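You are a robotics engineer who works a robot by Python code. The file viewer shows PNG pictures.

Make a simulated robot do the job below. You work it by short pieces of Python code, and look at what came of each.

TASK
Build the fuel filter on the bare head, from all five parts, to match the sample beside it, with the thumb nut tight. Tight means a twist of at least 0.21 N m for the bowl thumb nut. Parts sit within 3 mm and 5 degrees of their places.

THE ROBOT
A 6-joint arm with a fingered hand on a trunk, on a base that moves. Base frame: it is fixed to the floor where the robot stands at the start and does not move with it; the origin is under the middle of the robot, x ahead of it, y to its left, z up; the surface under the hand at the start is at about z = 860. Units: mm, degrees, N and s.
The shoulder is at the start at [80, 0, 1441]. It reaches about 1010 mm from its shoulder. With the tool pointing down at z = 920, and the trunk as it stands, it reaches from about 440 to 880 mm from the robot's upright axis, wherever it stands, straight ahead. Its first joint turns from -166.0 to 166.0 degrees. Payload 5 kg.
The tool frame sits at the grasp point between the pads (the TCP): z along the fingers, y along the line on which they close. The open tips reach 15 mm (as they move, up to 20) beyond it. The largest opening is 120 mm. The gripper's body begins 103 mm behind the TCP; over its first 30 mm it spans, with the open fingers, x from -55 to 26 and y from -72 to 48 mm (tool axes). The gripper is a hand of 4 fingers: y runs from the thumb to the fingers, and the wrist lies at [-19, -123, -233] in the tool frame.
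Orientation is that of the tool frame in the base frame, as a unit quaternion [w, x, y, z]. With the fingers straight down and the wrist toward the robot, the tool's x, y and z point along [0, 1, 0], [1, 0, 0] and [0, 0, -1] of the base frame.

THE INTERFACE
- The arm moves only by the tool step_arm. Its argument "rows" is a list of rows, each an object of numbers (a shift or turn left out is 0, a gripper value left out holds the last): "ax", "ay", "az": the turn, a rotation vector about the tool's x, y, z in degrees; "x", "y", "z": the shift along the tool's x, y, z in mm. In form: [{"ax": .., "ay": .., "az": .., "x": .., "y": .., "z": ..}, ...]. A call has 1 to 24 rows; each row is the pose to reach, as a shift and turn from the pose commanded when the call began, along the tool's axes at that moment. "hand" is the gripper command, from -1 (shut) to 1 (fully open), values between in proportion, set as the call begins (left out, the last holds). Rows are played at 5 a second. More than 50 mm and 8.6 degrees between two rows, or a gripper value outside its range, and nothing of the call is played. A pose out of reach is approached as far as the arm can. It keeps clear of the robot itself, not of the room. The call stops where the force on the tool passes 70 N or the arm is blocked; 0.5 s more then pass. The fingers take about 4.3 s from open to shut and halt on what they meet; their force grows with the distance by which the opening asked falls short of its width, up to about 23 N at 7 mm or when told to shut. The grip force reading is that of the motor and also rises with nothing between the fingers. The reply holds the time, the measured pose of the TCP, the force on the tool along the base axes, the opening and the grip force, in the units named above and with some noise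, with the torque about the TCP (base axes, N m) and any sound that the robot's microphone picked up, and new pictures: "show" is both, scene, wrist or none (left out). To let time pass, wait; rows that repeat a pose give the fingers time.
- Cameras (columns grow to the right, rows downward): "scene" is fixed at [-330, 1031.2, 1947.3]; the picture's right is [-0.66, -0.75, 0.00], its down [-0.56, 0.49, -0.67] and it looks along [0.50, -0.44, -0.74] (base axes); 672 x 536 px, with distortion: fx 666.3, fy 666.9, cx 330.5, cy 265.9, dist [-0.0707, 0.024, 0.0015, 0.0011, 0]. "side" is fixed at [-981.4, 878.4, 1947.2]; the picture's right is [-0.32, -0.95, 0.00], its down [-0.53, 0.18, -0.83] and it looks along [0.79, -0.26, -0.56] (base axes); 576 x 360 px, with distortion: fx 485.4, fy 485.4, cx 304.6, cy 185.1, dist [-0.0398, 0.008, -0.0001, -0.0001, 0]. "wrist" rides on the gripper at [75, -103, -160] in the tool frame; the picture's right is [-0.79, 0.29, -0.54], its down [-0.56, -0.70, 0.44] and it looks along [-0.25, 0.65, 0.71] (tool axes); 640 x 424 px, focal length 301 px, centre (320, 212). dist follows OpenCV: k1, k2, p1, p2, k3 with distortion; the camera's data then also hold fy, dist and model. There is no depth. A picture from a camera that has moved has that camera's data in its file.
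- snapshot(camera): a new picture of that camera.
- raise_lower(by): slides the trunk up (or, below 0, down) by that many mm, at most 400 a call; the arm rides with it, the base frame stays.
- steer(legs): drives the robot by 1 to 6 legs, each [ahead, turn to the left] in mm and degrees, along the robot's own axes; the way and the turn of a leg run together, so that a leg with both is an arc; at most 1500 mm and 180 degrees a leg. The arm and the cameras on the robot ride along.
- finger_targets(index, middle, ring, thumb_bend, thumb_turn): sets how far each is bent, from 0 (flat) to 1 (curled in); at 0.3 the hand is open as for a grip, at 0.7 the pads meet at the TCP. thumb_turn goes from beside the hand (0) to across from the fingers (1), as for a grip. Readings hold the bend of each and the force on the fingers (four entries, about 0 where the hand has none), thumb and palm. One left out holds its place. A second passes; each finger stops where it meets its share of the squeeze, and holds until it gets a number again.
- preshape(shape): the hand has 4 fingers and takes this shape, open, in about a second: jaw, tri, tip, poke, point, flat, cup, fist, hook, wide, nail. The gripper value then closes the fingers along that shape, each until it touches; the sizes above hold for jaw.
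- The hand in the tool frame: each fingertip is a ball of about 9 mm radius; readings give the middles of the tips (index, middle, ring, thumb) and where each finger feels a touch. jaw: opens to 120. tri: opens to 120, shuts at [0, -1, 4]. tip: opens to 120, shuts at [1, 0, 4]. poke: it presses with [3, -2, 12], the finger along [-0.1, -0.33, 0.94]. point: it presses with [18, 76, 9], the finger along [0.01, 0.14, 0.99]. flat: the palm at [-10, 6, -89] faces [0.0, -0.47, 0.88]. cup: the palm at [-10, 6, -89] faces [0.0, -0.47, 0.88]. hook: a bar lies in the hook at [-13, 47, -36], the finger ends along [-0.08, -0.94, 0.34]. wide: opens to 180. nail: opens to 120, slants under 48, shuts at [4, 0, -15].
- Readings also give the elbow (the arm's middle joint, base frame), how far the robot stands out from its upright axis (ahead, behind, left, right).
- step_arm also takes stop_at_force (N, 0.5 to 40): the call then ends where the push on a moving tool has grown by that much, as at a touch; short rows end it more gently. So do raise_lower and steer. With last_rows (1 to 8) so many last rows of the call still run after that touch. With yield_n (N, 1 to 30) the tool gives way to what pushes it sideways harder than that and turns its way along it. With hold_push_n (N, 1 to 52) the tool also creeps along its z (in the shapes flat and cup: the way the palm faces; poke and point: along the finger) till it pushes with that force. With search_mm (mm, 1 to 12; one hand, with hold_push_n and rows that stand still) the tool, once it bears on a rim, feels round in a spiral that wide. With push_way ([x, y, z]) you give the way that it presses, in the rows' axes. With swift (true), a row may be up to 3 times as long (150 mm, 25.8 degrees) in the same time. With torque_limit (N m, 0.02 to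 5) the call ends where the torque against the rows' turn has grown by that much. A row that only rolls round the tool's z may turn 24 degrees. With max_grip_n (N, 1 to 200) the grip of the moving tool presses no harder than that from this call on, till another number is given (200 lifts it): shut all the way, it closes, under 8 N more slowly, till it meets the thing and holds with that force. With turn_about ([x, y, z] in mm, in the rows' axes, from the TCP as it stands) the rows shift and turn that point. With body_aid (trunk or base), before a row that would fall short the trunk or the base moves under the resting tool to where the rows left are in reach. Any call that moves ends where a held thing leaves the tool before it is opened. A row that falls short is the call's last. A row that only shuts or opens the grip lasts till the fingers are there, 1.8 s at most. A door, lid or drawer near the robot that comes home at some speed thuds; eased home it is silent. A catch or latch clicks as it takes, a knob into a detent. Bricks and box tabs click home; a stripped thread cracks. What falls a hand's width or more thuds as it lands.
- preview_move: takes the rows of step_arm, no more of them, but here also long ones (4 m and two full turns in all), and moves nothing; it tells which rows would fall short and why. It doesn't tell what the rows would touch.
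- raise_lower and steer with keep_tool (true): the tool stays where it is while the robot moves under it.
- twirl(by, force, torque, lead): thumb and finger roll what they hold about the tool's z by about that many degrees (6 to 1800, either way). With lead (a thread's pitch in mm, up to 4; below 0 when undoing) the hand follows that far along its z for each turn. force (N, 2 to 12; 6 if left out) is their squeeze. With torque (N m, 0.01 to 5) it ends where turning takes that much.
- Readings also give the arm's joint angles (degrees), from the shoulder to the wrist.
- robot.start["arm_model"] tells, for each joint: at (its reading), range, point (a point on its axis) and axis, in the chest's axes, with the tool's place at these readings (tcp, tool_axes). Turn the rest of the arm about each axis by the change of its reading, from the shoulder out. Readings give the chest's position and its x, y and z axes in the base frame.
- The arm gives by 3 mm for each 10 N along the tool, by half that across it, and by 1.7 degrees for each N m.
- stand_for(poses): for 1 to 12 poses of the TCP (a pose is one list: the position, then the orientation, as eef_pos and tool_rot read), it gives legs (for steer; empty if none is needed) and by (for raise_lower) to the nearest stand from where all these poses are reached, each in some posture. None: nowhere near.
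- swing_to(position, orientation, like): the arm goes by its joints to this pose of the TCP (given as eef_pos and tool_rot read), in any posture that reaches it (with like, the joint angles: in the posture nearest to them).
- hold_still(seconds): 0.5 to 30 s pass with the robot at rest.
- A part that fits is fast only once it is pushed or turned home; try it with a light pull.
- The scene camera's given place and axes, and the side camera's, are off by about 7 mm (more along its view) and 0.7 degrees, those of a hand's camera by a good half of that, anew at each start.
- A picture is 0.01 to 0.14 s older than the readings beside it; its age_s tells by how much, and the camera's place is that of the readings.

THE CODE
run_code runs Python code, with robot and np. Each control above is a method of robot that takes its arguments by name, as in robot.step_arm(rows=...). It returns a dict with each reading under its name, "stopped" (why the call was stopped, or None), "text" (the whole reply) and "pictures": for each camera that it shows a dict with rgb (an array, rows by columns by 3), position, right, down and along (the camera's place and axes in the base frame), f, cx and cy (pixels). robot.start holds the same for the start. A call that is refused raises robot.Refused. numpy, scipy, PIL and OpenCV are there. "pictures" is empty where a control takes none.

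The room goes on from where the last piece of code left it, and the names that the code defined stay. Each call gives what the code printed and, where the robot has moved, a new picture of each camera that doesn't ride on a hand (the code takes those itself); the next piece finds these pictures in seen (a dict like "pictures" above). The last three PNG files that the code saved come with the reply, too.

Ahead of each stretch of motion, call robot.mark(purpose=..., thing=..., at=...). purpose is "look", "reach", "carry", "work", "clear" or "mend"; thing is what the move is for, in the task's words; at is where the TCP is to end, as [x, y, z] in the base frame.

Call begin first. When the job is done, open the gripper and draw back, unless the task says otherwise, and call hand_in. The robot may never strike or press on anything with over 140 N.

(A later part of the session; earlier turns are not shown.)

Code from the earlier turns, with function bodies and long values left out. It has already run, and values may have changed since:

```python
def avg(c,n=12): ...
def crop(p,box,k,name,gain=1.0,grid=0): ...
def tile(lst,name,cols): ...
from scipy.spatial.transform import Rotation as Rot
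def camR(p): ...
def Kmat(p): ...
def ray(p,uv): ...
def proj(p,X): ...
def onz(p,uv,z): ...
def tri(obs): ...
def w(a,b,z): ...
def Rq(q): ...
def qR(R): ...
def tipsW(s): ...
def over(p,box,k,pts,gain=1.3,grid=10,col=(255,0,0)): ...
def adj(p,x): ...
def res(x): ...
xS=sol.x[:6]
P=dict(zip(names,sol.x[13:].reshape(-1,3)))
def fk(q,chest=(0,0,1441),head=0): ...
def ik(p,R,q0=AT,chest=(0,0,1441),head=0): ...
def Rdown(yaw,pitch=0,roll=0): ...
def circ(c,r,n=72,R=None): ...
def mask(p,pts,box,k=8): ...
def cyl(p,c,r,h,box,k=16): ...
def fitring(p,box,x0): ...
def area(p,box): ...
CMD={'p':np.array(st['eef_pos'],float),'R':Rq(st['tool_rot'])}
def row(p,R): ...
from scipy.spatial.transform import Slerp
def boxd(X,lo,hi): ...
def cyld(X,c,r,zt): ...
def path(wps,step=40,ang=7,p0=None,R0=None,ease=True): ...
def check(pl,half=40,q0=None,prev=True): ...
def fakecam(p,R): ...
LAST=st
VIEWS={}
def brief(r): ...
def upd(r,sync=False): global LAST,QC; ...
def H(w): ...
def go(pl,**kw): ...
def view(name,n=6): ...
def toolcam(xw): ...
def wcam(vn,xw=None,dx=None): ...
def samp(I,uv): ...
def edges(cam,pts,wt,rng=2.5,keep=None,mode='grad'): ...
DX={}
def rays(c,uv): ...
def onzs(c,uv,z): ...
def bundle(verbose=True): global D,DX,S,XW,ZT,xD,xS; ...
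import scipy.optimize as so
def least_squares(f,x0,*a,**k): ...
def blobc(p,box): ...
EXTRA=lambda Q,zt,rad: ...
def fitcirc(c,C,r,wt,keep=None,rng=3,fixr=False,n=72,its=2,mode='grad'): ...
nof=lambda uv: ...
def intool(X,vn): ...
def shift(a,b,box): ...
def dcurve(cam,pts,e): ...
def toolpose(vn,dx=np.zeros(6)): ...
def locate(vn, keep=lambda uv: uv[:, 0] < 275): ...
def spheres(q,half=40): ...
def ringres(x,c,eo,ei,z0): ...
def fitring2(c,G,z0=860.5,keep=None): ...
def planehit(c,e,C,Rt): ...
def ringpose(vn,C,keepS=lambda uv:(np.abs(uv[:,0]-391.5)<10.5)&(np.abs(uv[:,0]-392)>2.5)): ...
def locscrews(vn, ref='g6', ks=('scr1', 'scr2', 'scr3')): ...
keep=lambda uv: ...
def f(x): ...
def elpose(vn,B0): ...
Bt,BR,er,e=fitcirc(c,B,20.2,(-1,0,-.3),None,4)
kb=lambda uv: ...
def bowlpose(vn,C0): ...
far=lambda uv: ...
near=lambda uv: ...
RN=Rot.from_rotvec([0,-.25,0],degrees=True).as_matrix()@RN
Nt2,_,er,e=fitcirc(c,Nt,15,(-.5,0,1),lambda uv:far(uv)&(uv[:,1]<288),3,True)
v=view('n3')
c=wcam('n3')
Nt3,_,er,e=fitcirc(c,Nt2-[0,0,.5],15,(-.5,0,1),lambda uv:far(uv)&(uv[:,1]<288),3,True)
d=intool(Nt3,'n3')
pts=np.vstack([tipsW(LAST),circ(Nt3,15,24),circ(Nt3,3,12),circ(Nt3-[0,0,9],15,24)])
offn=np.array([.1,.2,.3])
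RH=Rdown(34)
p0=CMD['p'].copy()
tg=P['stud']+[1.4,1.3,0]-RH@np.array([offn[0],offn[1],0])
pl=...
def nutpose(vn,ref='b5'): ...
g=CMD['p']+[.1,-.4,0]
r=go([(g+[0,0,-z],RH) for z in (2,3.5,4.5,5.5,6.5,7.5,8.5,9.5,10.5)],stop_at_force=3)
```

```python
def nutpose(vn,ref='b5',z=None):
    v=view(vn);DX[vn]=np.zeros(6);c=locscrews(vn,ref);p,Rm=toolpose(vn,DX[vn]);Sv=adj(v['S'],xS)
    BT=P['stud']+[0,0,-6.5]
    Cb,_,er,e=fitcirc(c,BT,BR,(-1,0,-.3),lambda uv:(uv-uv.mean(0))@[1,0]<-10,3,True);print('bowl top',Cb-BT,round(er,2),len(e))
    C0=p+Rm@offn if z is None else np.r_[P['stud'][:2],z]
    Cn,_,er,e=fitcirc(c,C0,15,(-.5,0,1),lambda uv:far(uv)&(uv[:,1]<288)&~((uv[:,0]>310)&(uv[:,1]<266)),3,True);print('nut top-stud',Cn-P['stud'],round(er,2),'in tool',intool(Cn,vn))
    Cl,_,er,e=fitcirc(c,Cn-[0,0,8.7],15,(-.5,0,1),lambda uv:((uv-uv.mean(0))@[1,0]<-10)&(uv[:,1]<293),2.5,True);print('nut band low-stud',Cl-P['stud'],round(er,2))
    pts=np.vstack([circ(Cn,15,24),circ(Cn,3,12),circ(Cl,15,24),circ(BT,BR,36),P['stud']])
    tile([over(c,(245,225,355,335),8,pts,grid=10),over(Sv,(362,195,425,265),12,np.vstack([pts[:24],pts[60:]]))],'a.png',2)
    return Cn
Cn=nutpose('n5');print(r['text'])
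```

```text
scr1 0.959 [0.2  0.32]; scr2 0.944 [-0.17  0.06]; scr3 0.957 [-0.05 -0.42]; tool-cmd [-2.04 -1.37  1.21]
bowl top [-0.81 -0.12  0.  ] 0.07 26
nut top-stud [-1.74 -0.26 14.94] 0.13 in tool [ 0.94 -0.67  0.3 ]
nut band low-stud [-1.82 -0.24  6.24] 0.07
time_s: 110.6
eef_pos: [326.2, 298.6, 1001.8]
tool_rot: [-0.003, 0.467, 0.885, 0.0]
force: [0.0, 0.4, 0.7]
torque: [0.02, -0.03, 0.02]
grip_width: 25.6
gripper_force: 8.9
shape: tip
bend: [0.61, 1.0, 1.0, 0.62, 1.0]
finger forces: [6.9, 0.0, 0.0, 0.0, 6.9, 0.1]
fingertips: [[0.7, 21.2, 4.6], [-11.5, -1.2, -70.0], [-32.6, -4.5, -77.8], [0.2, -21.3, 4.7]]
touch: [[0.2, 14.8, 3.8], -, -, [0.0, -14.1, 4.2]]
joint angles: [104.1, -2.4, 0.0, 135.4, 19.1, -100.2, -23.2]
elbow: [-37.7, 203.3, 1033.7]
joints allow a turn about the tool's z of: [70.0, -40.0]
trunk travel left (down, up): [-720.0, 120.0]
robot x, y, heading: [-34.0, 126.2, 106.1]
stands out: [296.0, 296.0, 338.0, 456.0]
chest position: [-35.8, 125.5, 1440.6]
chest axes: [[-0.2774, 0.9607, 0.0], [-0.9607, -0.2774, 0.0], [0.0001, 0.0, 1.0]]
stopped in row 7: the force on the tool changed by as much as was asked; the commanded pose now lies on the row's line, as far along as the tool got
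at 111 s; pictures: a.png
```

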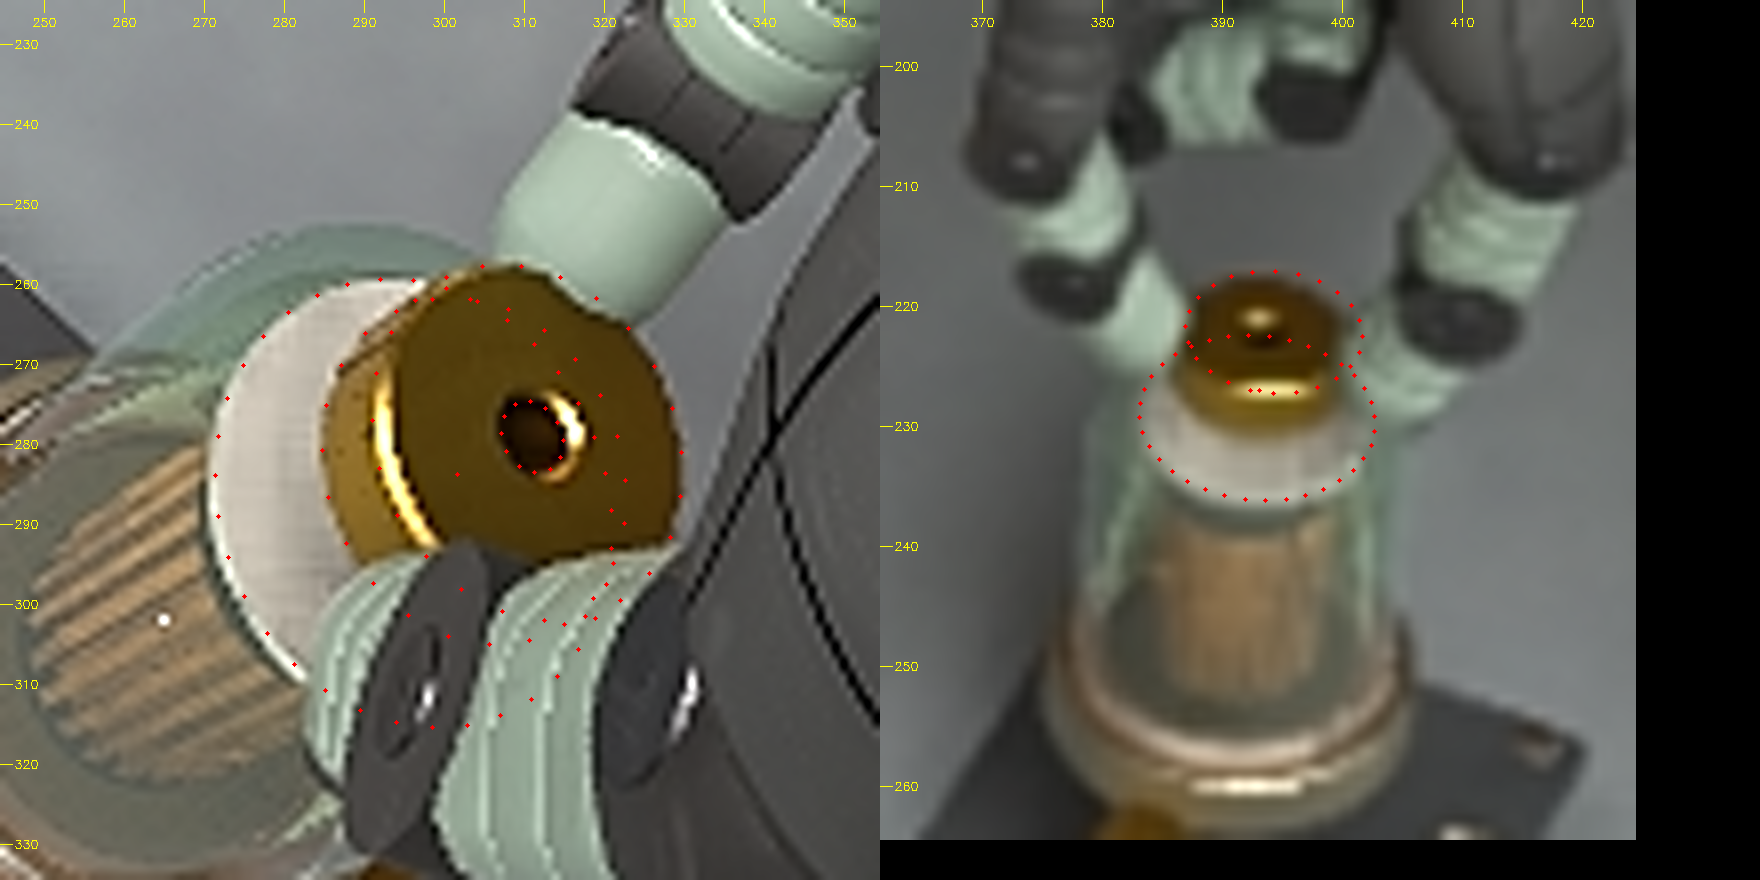

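```python
robot.mark(purpose='work',thing='bowl thumb nut',at=[326.5,299.3,997])
r=robot.step_arm(rows=[{'az':a} for a in (0,4,9,15,21,26,29,30)],hold_push_n=3,torque_limit=.15)
upd(r);print(r['text'])
Cn=nutpose('n6')
```

```text
time_s: 112.5
eef_pos: [325.9, 298.7, 1001.6]
tool_rot: [-0.001, 0.68, 0.733, 0.001]
force: [0.0, 0.5, 1.6]
torque: [0.0, -0.07, 0.01]
grip_width: 25.6
gripper_force: 8.6
shape: tip
bend: [0.62, 1.0, 1.0, 0.62, 1.0]
finger forces: [7.2, 0.0, 0.0, 0.0, 7.3, 0.1]
fingertips: [[0.7, 21.2, 4.6], [-11.5, -1.2, -70.0], [-32.6, -4.5, -77.8], [0.4, -22.1, 4.4]]
touch: [[0.9, 14.5, 4.6], -, -, [-0.2, -13.8, 4.4]]
joint angles: [91.8, -5.7, 0.0, 138.7, -6.0, -96.4, 7.5]
elbow: [-60.4, 203.0, 1034.5]
joints allow a turn about the tool's z of: [50.0, -70.0]
trunk travel left (down, up): [-720.0, 120.0]
robot x, y, heading: [-34.0, 126.2, 106.1]
stands out: [296.0, 296.0, 338.0, 453.0]
chest position: [-36.0, 125.6, 1440.7]
chest axes: [[-0.2774, 0.9608, -0.0001], [-0.9608, -0.2774, 0.0], [-0.0001, 0.0001, 1.0]]
numpy/_core/fromnumeric.py:3860: RuntimeWarning: Mean of empty slice.
  return _methods._mean(a, axis=axis, dtype=dtype,
numpy/_core/_methods.py:144: RuntimeWarning: invalid value encountered in scalar divide
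  ret = ret.dtype.type(ret / rcount)
tool-cmd [  nan   nan -0.06]
bowl top [0. 0. 0.] nan 0
Traceback (most recent call last):
  File "code61", line 5, in <module>
    Cn=nutpose('n6')
  File "code60", line 7, in nutpose
    Cn,_,er,e=fitcirc(c,C0,15,(-.5,0,1),lambda uv:far(uv)&(uv[:,1]<288)&~((uv[:,0]>310)&(uv[:,1]<266)),3,True);print('nut top-stud',Cn-P['stud'],round(er,2),'in tool',intool(Cn,vn))
              ~~~~~~~^^^^^^^^^^^^^^^^^^^^^^^^^^^^^^^^^^^^^^^^^^^^^^^^^^^^^^^^^^^^^^^^^^^^^^^^^^^^^^^^^^^^^^^^^
  File "code19", line 6, in fitcirc
    s=so.least_squares(lambda x:np.linalg.norm(Q-x[:2],axis=1)-(r if fixr else x[2]),[C[0],C[1],r],loss='cauchy',f_scale=.3)
ValueError: Initial guess is outside of provided bounds
at 113 s; pictures: scene, side
```

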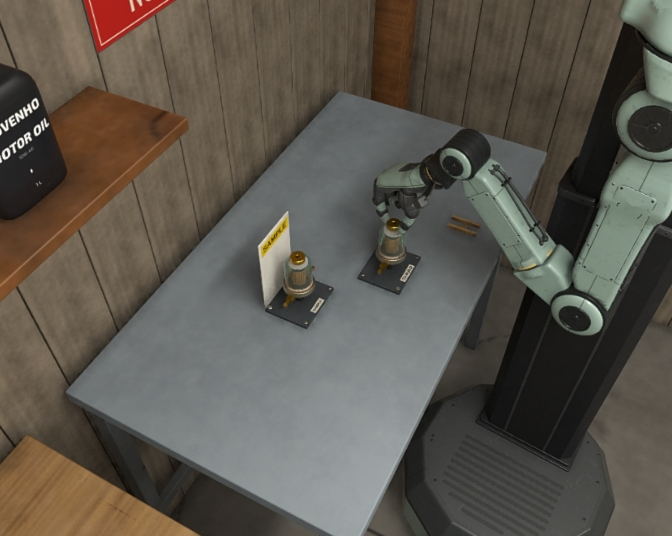

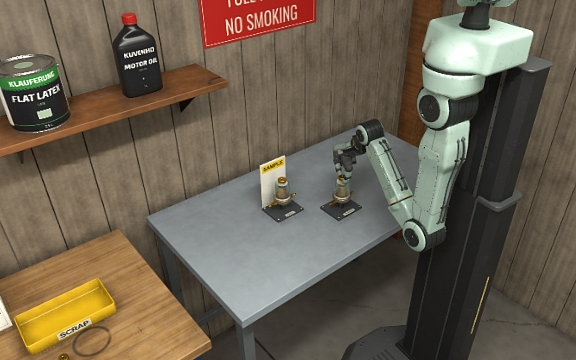

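```python
CMD['R']=Rdown(4);CMD['p'][2]=1001.2
def nutz(vn,z0,new=True,nm='a.png'):
    v=view(vn) if new else VIEWS[vn];DX[vn]=np.zeros(6);c=wcam(vn);BT=P['stud']+[0,0,-6.5];Sv=adj(v['S'],xS)
    Cb,_,er,e=fitcirc(c,BT,BR,(-1,0,-.3),lambda uv:((uv-uv.mean(0))@[1,0]<-10)&(uv[:,1]<300),4,True,its=3)
    DX[vn][3:]=(BT-Cb)/1.5;c=wcam(vn);z=z0
    for it in range(3):
        e=edges(c,circ(np.r_[BT[:2],z-8.7],15,72),(-.5,0,1),3,lambda uv:((uv-uv.mean(0))@[1,0]<-12)&(uv[:,1]<290))
        z=so.least_squares(lambda x:np.linalg.norm(onzs(c,e,x[0]-8.7)[:,:2]-BT[:2],axis=1)-15,[z],loss='cauchy',f_scale=.3).x[0]
    print('nut top z',round(z,2),'tool z',round(toolpose(vn)[0][2],2),'nut in tool',intool(np.r_[BT[:2],z],vn))
    pts=np.vstack([circ(np.r_[BT[:2],z],15,24),circ(BT,BR,36),circ(np.r_[BT[:2],z-8.7],15,24)])
    tile([over(c,(245,225,355,335),8,pts,grid=10),over(Sv,(362,195,425,265),12,pts[:60])],nm,2)
    return z
nutz('n6',1001.5,False,'b.png')
r=robot.twirl(by=360,force=6,torque=.28,lead=1.0);upd(r);print(r['text'])
z=nutz('n7',1000.5)
```

```text
nut top z 1000.78 tool z 1001.74 nut in tool [ 0.47 -0.62  0.96]
time_s: 133.0
eef_pos: [327.0, 299.7, 1000.5]
tool_rot: [-0.001, 0.68, 0.733, 0.0]
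force: [-0.4, 0.4, 1.2]
torque: [-0.01, -0.02, -0.02]
grip_width: 26.9
gripper_force: 0.1
shape: tip
bend: [0.6, 0.96, 0.98, 0.64, 1.0]
finger forces: [0.0, 0.0, 0.0, 0.0, 0.0, 0.0]
fingertips: [[8.4, 24.6, 4.7], [-11.2, -3.6, -61.0], [-33.0, -6.1, -69.8], [-8.4, -24.0, 3.5]]
joint angles: [91.8, -5.8, 0.0, 138.4, -6.0, -96.1, 7.5]
elbow: [-59.0, 201.2, 1032.6]
trunk travel left (down, up): [-720.0, 120.0]
robot x, y, heading: [-34.0, 126.2, 106.1]
stands out: [296.0, 296.0, 338.0, 456.0]
chest position: [-35.8, 125.5, 1440.7]
chest axes: [[-0.2775, 0.9607, 0.0], [-0.9607, -0.2775, 0.0001], [0.0001, 0.0, 1.0]]
fingers rolled: 360.0
strokes: 10
nut top z 999.36 tool z 1000.64 nut in tool [ 0.14 -0.86  1.28]
at 133 s; pictures: scene, side, b.png, a.png
```

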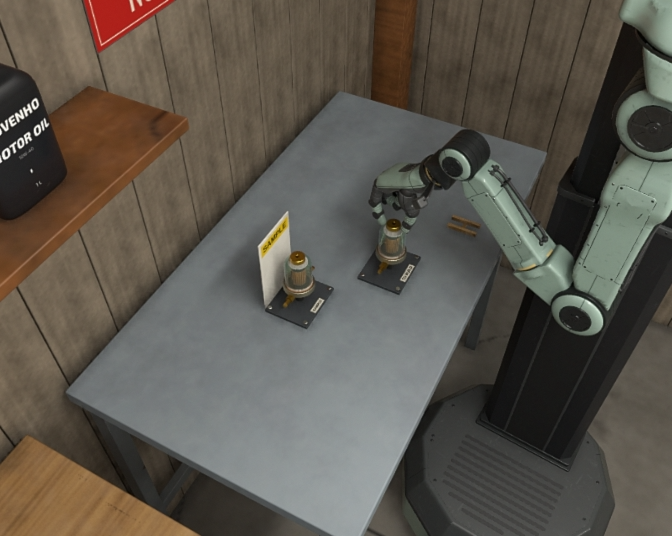

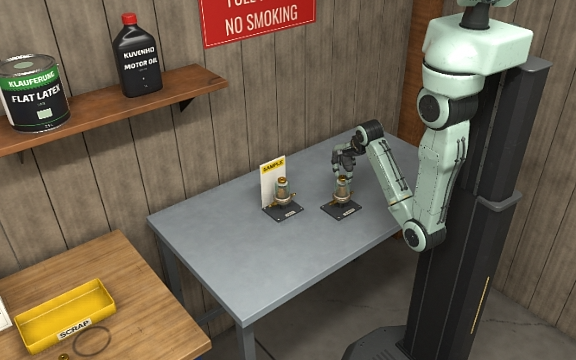

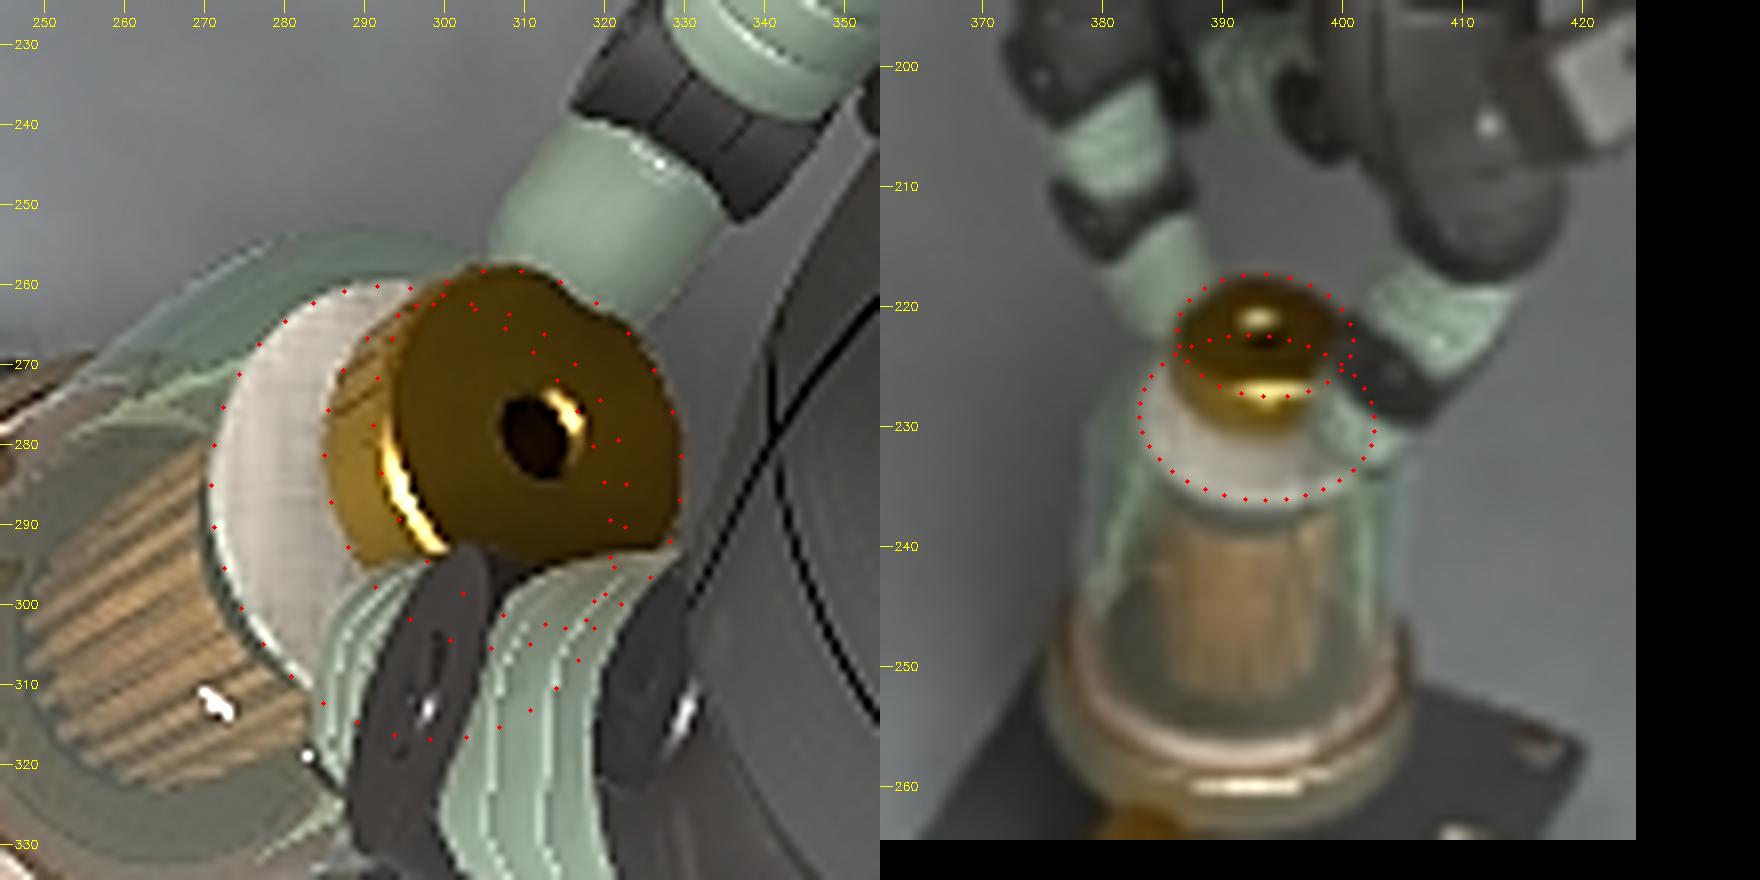

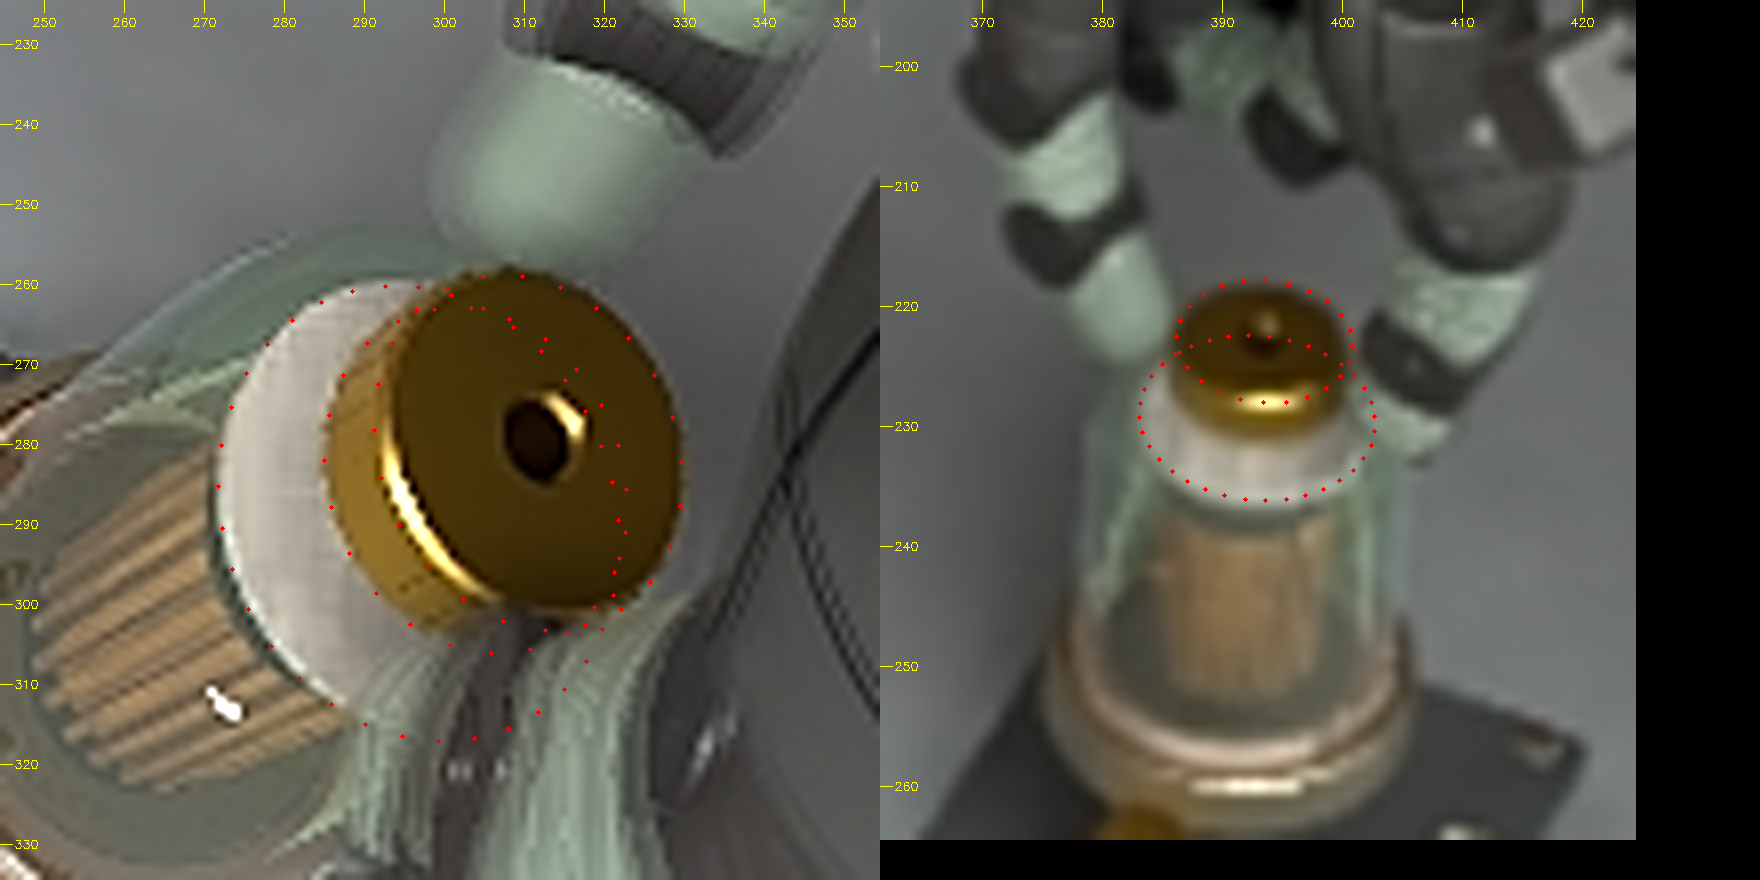

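```python
r=robot.twirl(by=1080,force=6,torque=.28,lead=1.5);upd(r);print(r['text'])
z=nutz('n8',997)
```

```text
time_s: 202.9
eef_pos: [332.0, 299.5, 997.4]
tool_rot: [0.0, 0.693, 0.721, 0.011]
force: [-0.8, -0.9, 0.0]
mean force: [0.2, -0.67, 0.17]
torque: [-0.01, 0.0, -0.01]
grip_width: 45.7
gripper_force: 0.0
shape: tip
bend: [0.54, 0.93, 0.95, 0.53, 1.0]
finger forces: [0.0, 0.0, 0.0, 0.0, 0.0, 0.1]
fingertips: [[0.4, 31.3, 5.3], [-11.7, -4.3, -56.2], [-32.8, -8.0, -65.8], [-0.2, -34.3, 2.9]]
joint angles: [91.3, -6.5, 0.0, 137.9, -7.1, -94.0, 10.1]
elbow: [-67.7, 199.4, 1031.5]
trunk travel left (down, up): [-720.0, 120.0]
robot x, y, heading: [-34.0, 126.2, 106.1]
stands out: [296.0, 296.0, 338.0, 463.0]
chest position: [-35.8, 125.6, 1440.7]
chest axes: [[-0.2774, 0.9608, 0.0], [-0.9608, -0.2774, 0.0001], [0.0001, 0.0, 1.0]]
fingers rolled: 801.0
strokes: 21
stopped: the twist at the wrist rose to the torque asked for
nut top z 995.07 tool z 997.66 nut in tool [-1.71 -4.77  2.48]
at 203 s; pictures: scene, side, a.png
```

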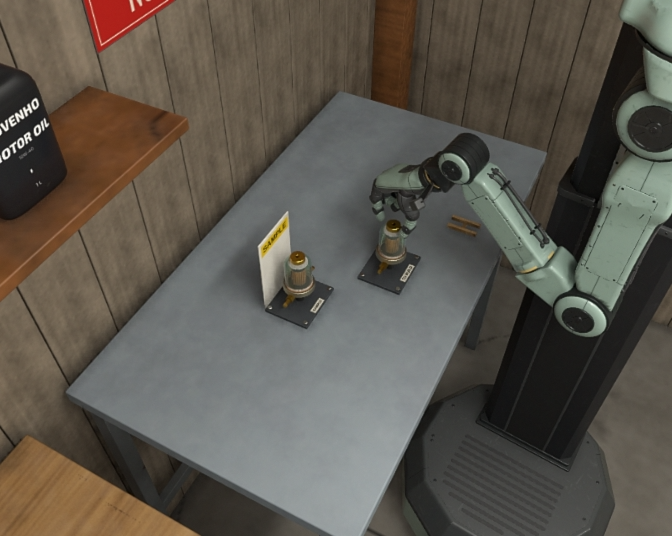

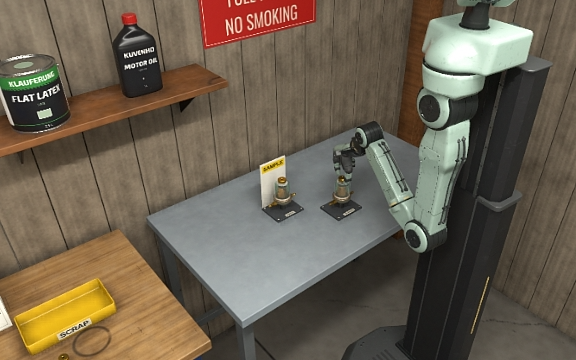

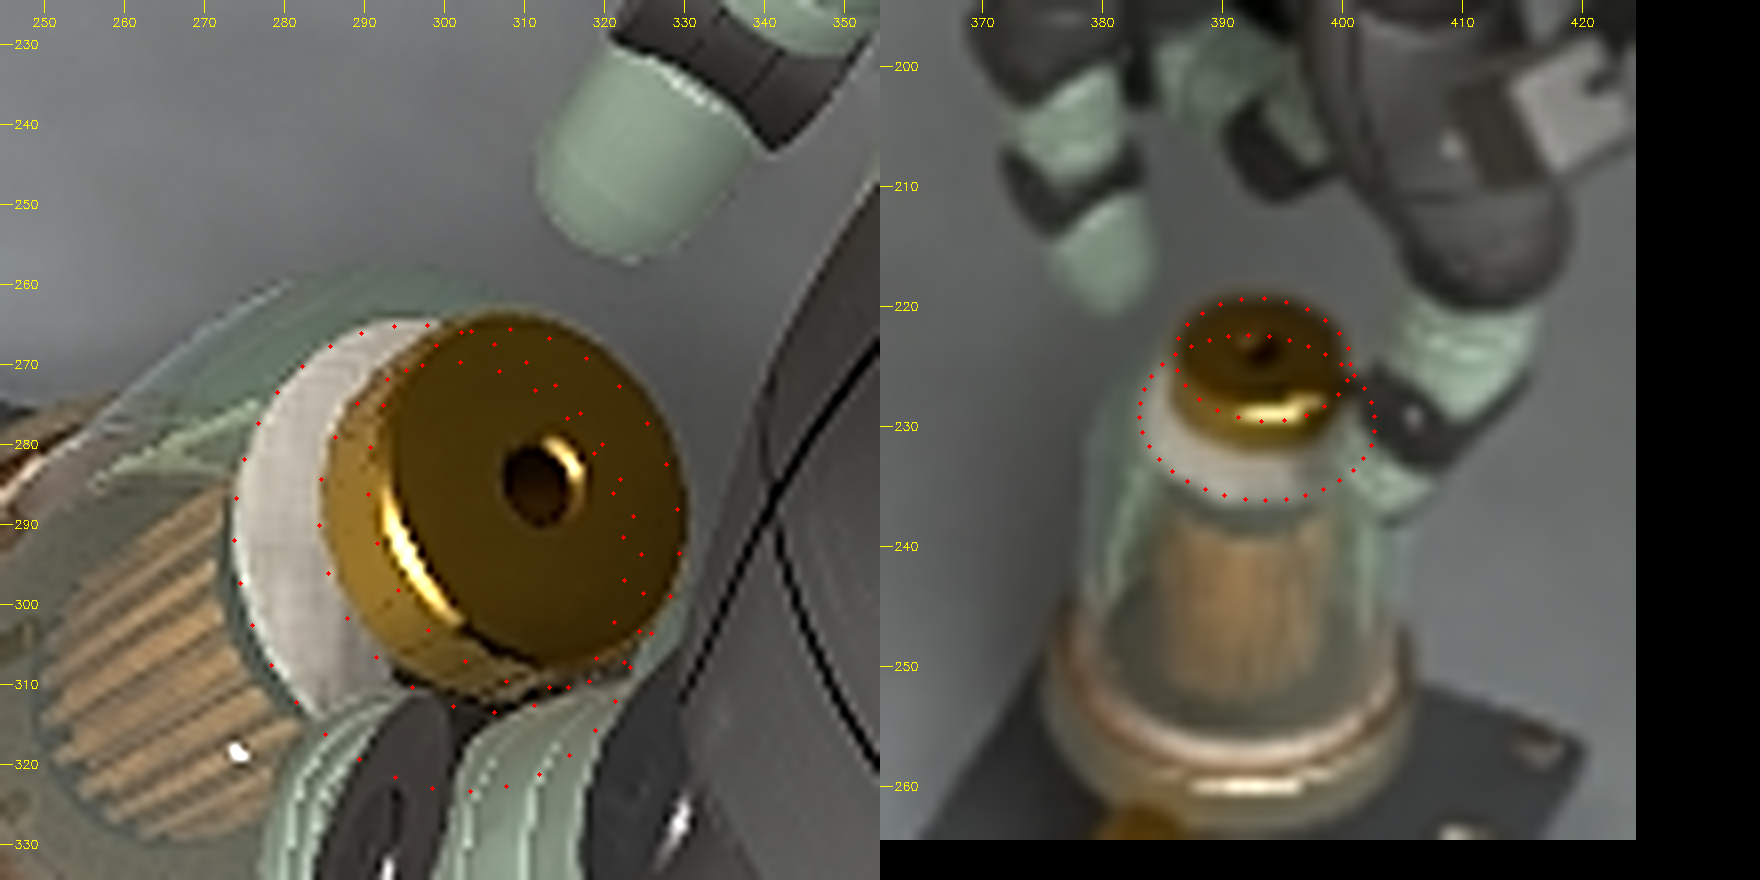

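```python
v=view('n9');DX['n9']=np.zeros(6);c=wcam('n9');p,Rm=toolpose('n9')
Cn,_,er,e=fitcirc(c,onz(c,(312.5,284.7),996.3),15,(-.5,0,1),lambda uv:far(uv),3,True);d=intool(Cn,'n9');print(Cn,er,d,Rot.from_matrix(Rm@Rdown(2.3).T).as_rotvec(degrees=True))
CMD['p']=p.copy();CMD['R']=Rm.copy();RT=Rdown(8)
g=Cn-RT@np.array([.4,0,0]);g[2]=996.2
mid=Slerp([0,1],Rot.from_matrix([Rm,RT]))(.55).as_matrix()
robot.mark(purpose='work',thing='bowl thumb nut',at=g.tolist())
r=go([(p+(g-p)*.6,mid),(g,RT)],hand=H(37))
r=go([(g,RT)]*4,hand=-1,max_grip_n=200)
v=view('n10');DX['n10']=np.zeros(6);c=wcam('n10');p,Rm=toolpose('n10')
Cn,_,er,e=fitcirc(c,onz(c,(312.5,278),996.3),15,(-.5,0,1),lambda uv:far(uv)&(uv[:,1]<288)&~((uv[:,0]>308)&(uv[:,1]<268)),3,True);print(Cn,er,intool(Cn,'n10'))
tile([over(c,(245,225,355,335),8,circ(Cn,15,24),grid=10)],'a.png',1)
```

```text
[328.01 298.21 996.3 ] 0.12364796555873347 [-1.37 -3.77  1.28] [ 0.85 -0.94 -0.07]
meas-cmd [-0.77  0.19 -0.3 ] [ 0.09 -0.08 -0.05]
{'stopped': None, 'time_s': 203.8, 'eef_pos': [327.3, 298.0, 995.9], 'force': [1.4, -0.2, 0.5], 'torque': [0.04, 0.02, -0.01], 'grip_width': 36.3, 'gripper_force': 0.0, 'finger forces': [0.0, 0.1, 0.0, 0.0, 0.1, 0.0], 'fingertips': [[0.5, 26.4, 4.8], [-12.0, -4.3, -56.5], [-31.2, -7.7, -65.6], [-0.1, -27.7, 2.4]], 'joint angles': [93.6, -6.3, 0.0, 138.0, -2.8, -94.7, 3.5], 'chest position': [-35.7, 125.6, 1440.7]}
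EXTRA {"joints allow a turn about the tool's z of": [50.0, -60.0]}
meas-cmd [0.53 0.59 1.2 ] [ 0.12 -0.56 -0.3 ]
{'stopped': None, 'time_s': 205.7, 'eef_pos': [328.6, 298.4, 997.4], 'force': [1.6, -1.3, 2.0], 'torque': [0.05, -0.18, -0.02], 'grip_width': 25.1, 'gripper_force': 22.8, 'finger forces': [23.5, 0.1, 0.0, 0.0, 16.5, 0.0], 'fingertips': [[0.6, 20.4, 5.9], [-11.1, -3.3, -66.7], [-32.8, -6.5, -75.5], [0.4, -22.6, 3.6]], 'joint angles': [93.5, -6.4, 0.0, 138.2, -2.8, -94.3, 3.6], 'chest position': [-35.8, 125.3, 1440.7]}
EXTRA {'mean force': [1.22, -0.24, 1.54], 'touch': [[2.8, 16.2, 5.8], None, None, [1.0, -15.6, 3.4]], "joints allow a turn about the tool's z of": [50.0, -60.0]}
[327.41 299.29 996.3 ] 0.14226270522595108 [ 1.1  -1.18  0.86]
at 206 s; pictures: scene, side, a.png
```

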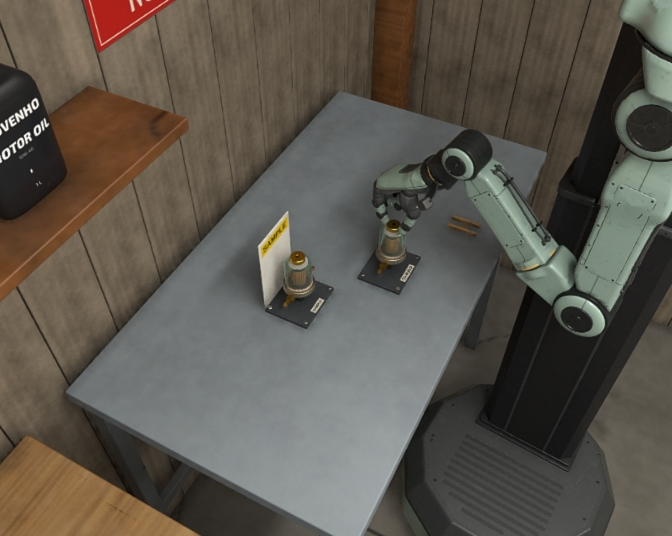

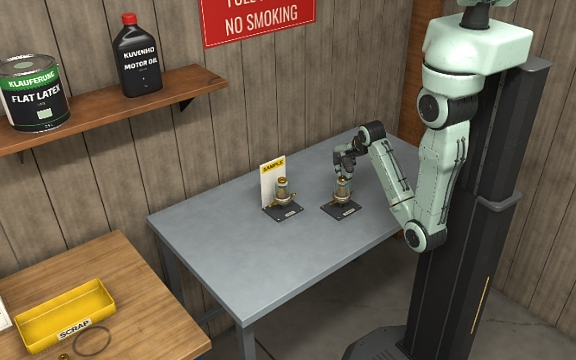

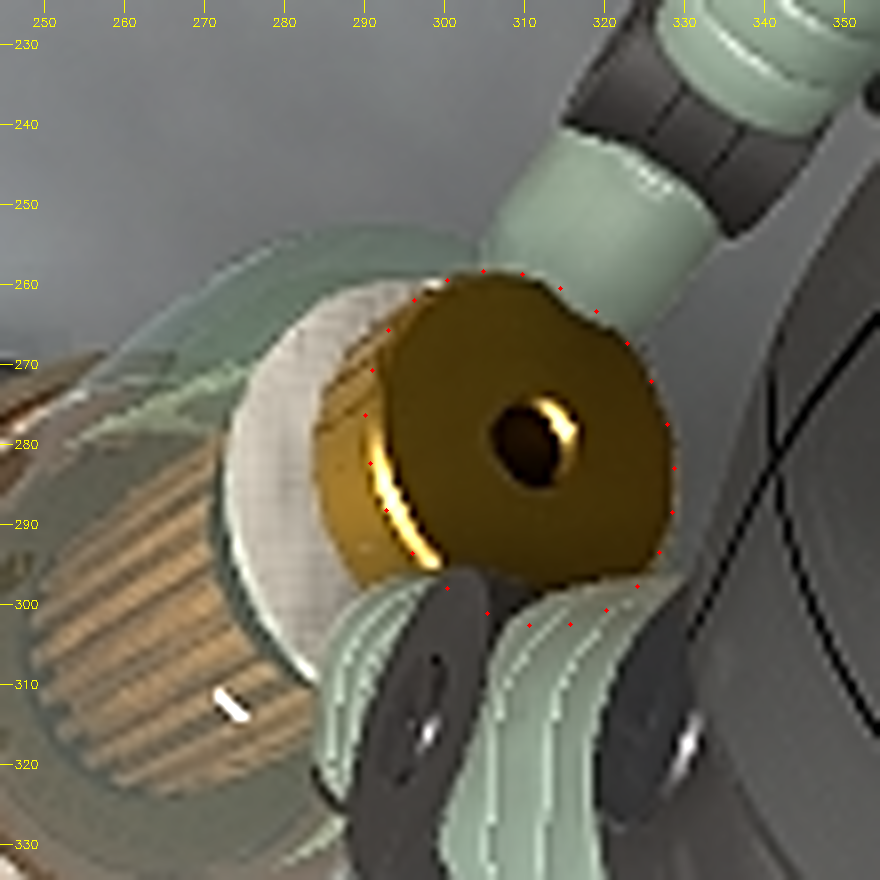

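```python
r=robot.step_arm(rows=[{'az':1.25*i} for i in range(1,21)],torque_limit=.28,turn_about=[.8,-.5,0]);upd(r);print(r['text'])
v=view('n11');DX['n11']=np.zeros(6);c=wcam('n11');p,Rm=toolpose('n11');print(Rot.from_matrix(Rm@RT.T).as_rotvec(degrees=True))
tile([crop(VIEWS['n10']['W'],(255,235,345,320),9,None,1.6),crop(c,(255,235,345,320),9,None,1.6)],'a.png',2)
```

```text
time_s: 212.7
eef_pos: [328.3, 299.4, 997.3]
tool_rot: [0.002, 0.796, 0.605, 0.001]
force: [0.3, -1.0, 1.4]
torque: [0.01, -0.09, 0.23]
grip_width: 23.6
gripper_force: 23.2
shape: tip
bend: [0.63, 1.0, 1.0, 0.61, 1.0]
finger forces: [22.9, 0.0, 0.1, 0.1, 20.5, 0.0]
fingertips: [[1.8, 19.7, 4.3], [-11.4, -2.5, -68.9], [-33.2, -4.6, -78.0], [0.4, -22.6, 3.6]]
touch: [[0.5, 13.7, 4.5], -, -, [1.6, -15.8, 3.3]]
joint angles: [83.2, -4.7, 0.0, 136.5, -22.5, -100.2, 28.1]
elbow: [-52.9, 200.4, 1034.8]
joints allow a turn about the tool's z of: [30.0, -90.0]
trunk travel left (down, up): [-720.0, 120.0]
robot x, y, heading: [-34.0, 126.2, 106.1]
stands out: [296.0, 296.0, 338.0, 450.0]
chest position: [-35.8, 125.4, 1440.6]
chest axes: [[-0.2774, 0.9608, 0.0001], [-0.9608, -0.2774, 0.0], [0.0001, 0.0, 1.0]]
stopped in row 20: the torque grew by the amount asked; the commanded pose is now the measured one
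[ -0.07  -0.31 -23.52]
at 213 s; pictures: scene, side, a.png
```

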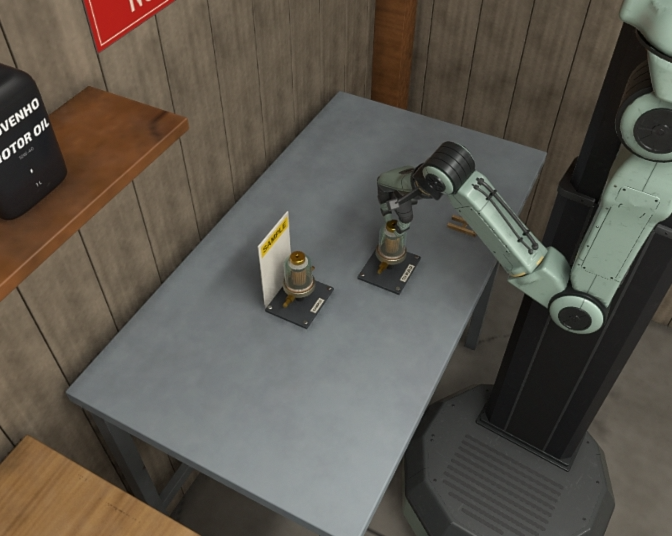

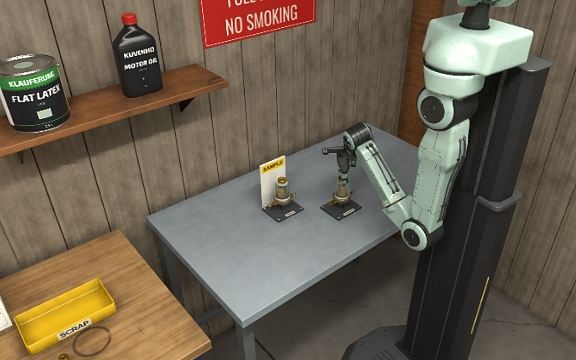

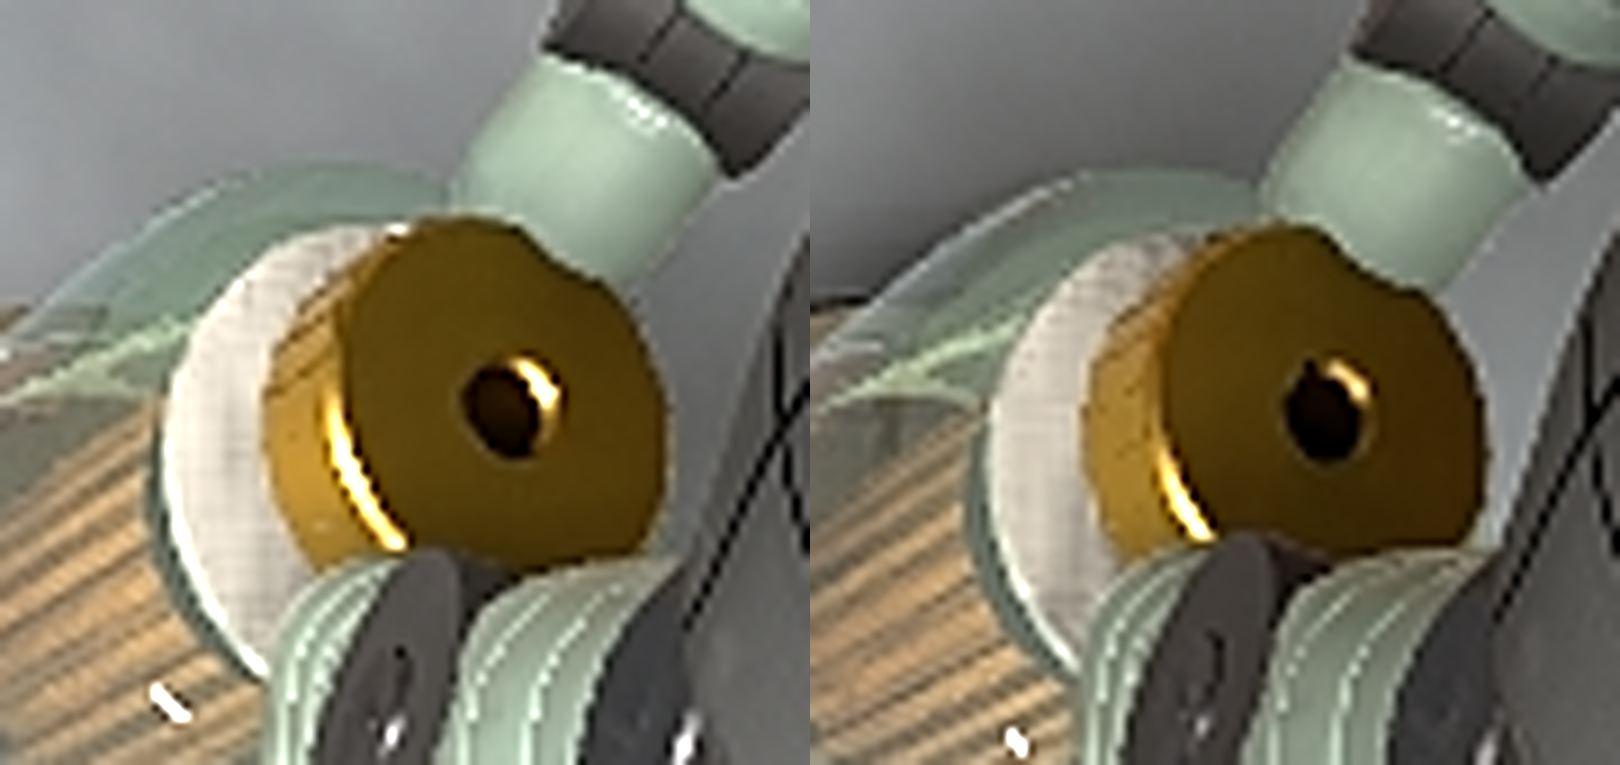

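```python
r=robot.step_arm(rows=[{'az':1.25*i} for i in range(1,9)],torque_limit=.09,turn_about=[.5,-1,0]);upd(r);print(r['text'])
v=view('n12');p,Rm=toolpose('n12');print(Rot.from_matrix(Rm@RT.T).as_rotvec(degrees=True))
tile([crop(VIEWS['n11']['W'],(255,235,345,320),9,None,1.6),crop(v['W'],(255,235,345,320),9,None,1.6)],'a.png',2)
```

```text
time_s: 216.1
eef_pos: [327.8, 299.2, 997.3]
tool_rot: [0.003, 0.842, 0.539, 0.004]
force: [-0.8, -0.6, 1.0]
torque: [-0.03, -0.06, 0.24]
grip_width: 23.4
gripper_force: 22.7
shape: tip
bend: [0.63, 1.0, 1.0, 0.6, 1.0]
finger forces: [22.9, 0.0, 0.1, 0.0, 21.6, 0.0]
fingertips: [[0.9, 19.3, 4.7], [-11.4, -2.5, -68.9], [-33.2, -4.6, -78.0], [0.5, -23.1, 2.7]]
touch: [[1.2, 13.7, 4.7], -, -, [3.0, -16.5, 3.4]]
joint angles: [79.9, -3.3, 0.0, 135.0, -29.0, -103.9, 36.8]
elbow: [-47.2, 210.2, 1029.7]
joints allow a turn about the tool's z of: [20.0, -100.0]
trunk travel left (down, up): [-720.0, 120.0]
robot x, y, heading: [-34.0, 126.2, 106.1]
stands out: [296.0, 296.0, 338.0, 449.0]
chest position: [-35.9, 125.5, 1440.7]
chest axes: [[-0.2774, 0.9607, 0.0], [-0.9607, -0.2774, 0.0], [0.0, 0.0, 1.0]]
stopped in row 8: the torque grew by the amount asked; the commanded pose is now the measured one
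[  0.05  -0.57 -32.69]
at 216 s; pictures: scene, side, a.png
```

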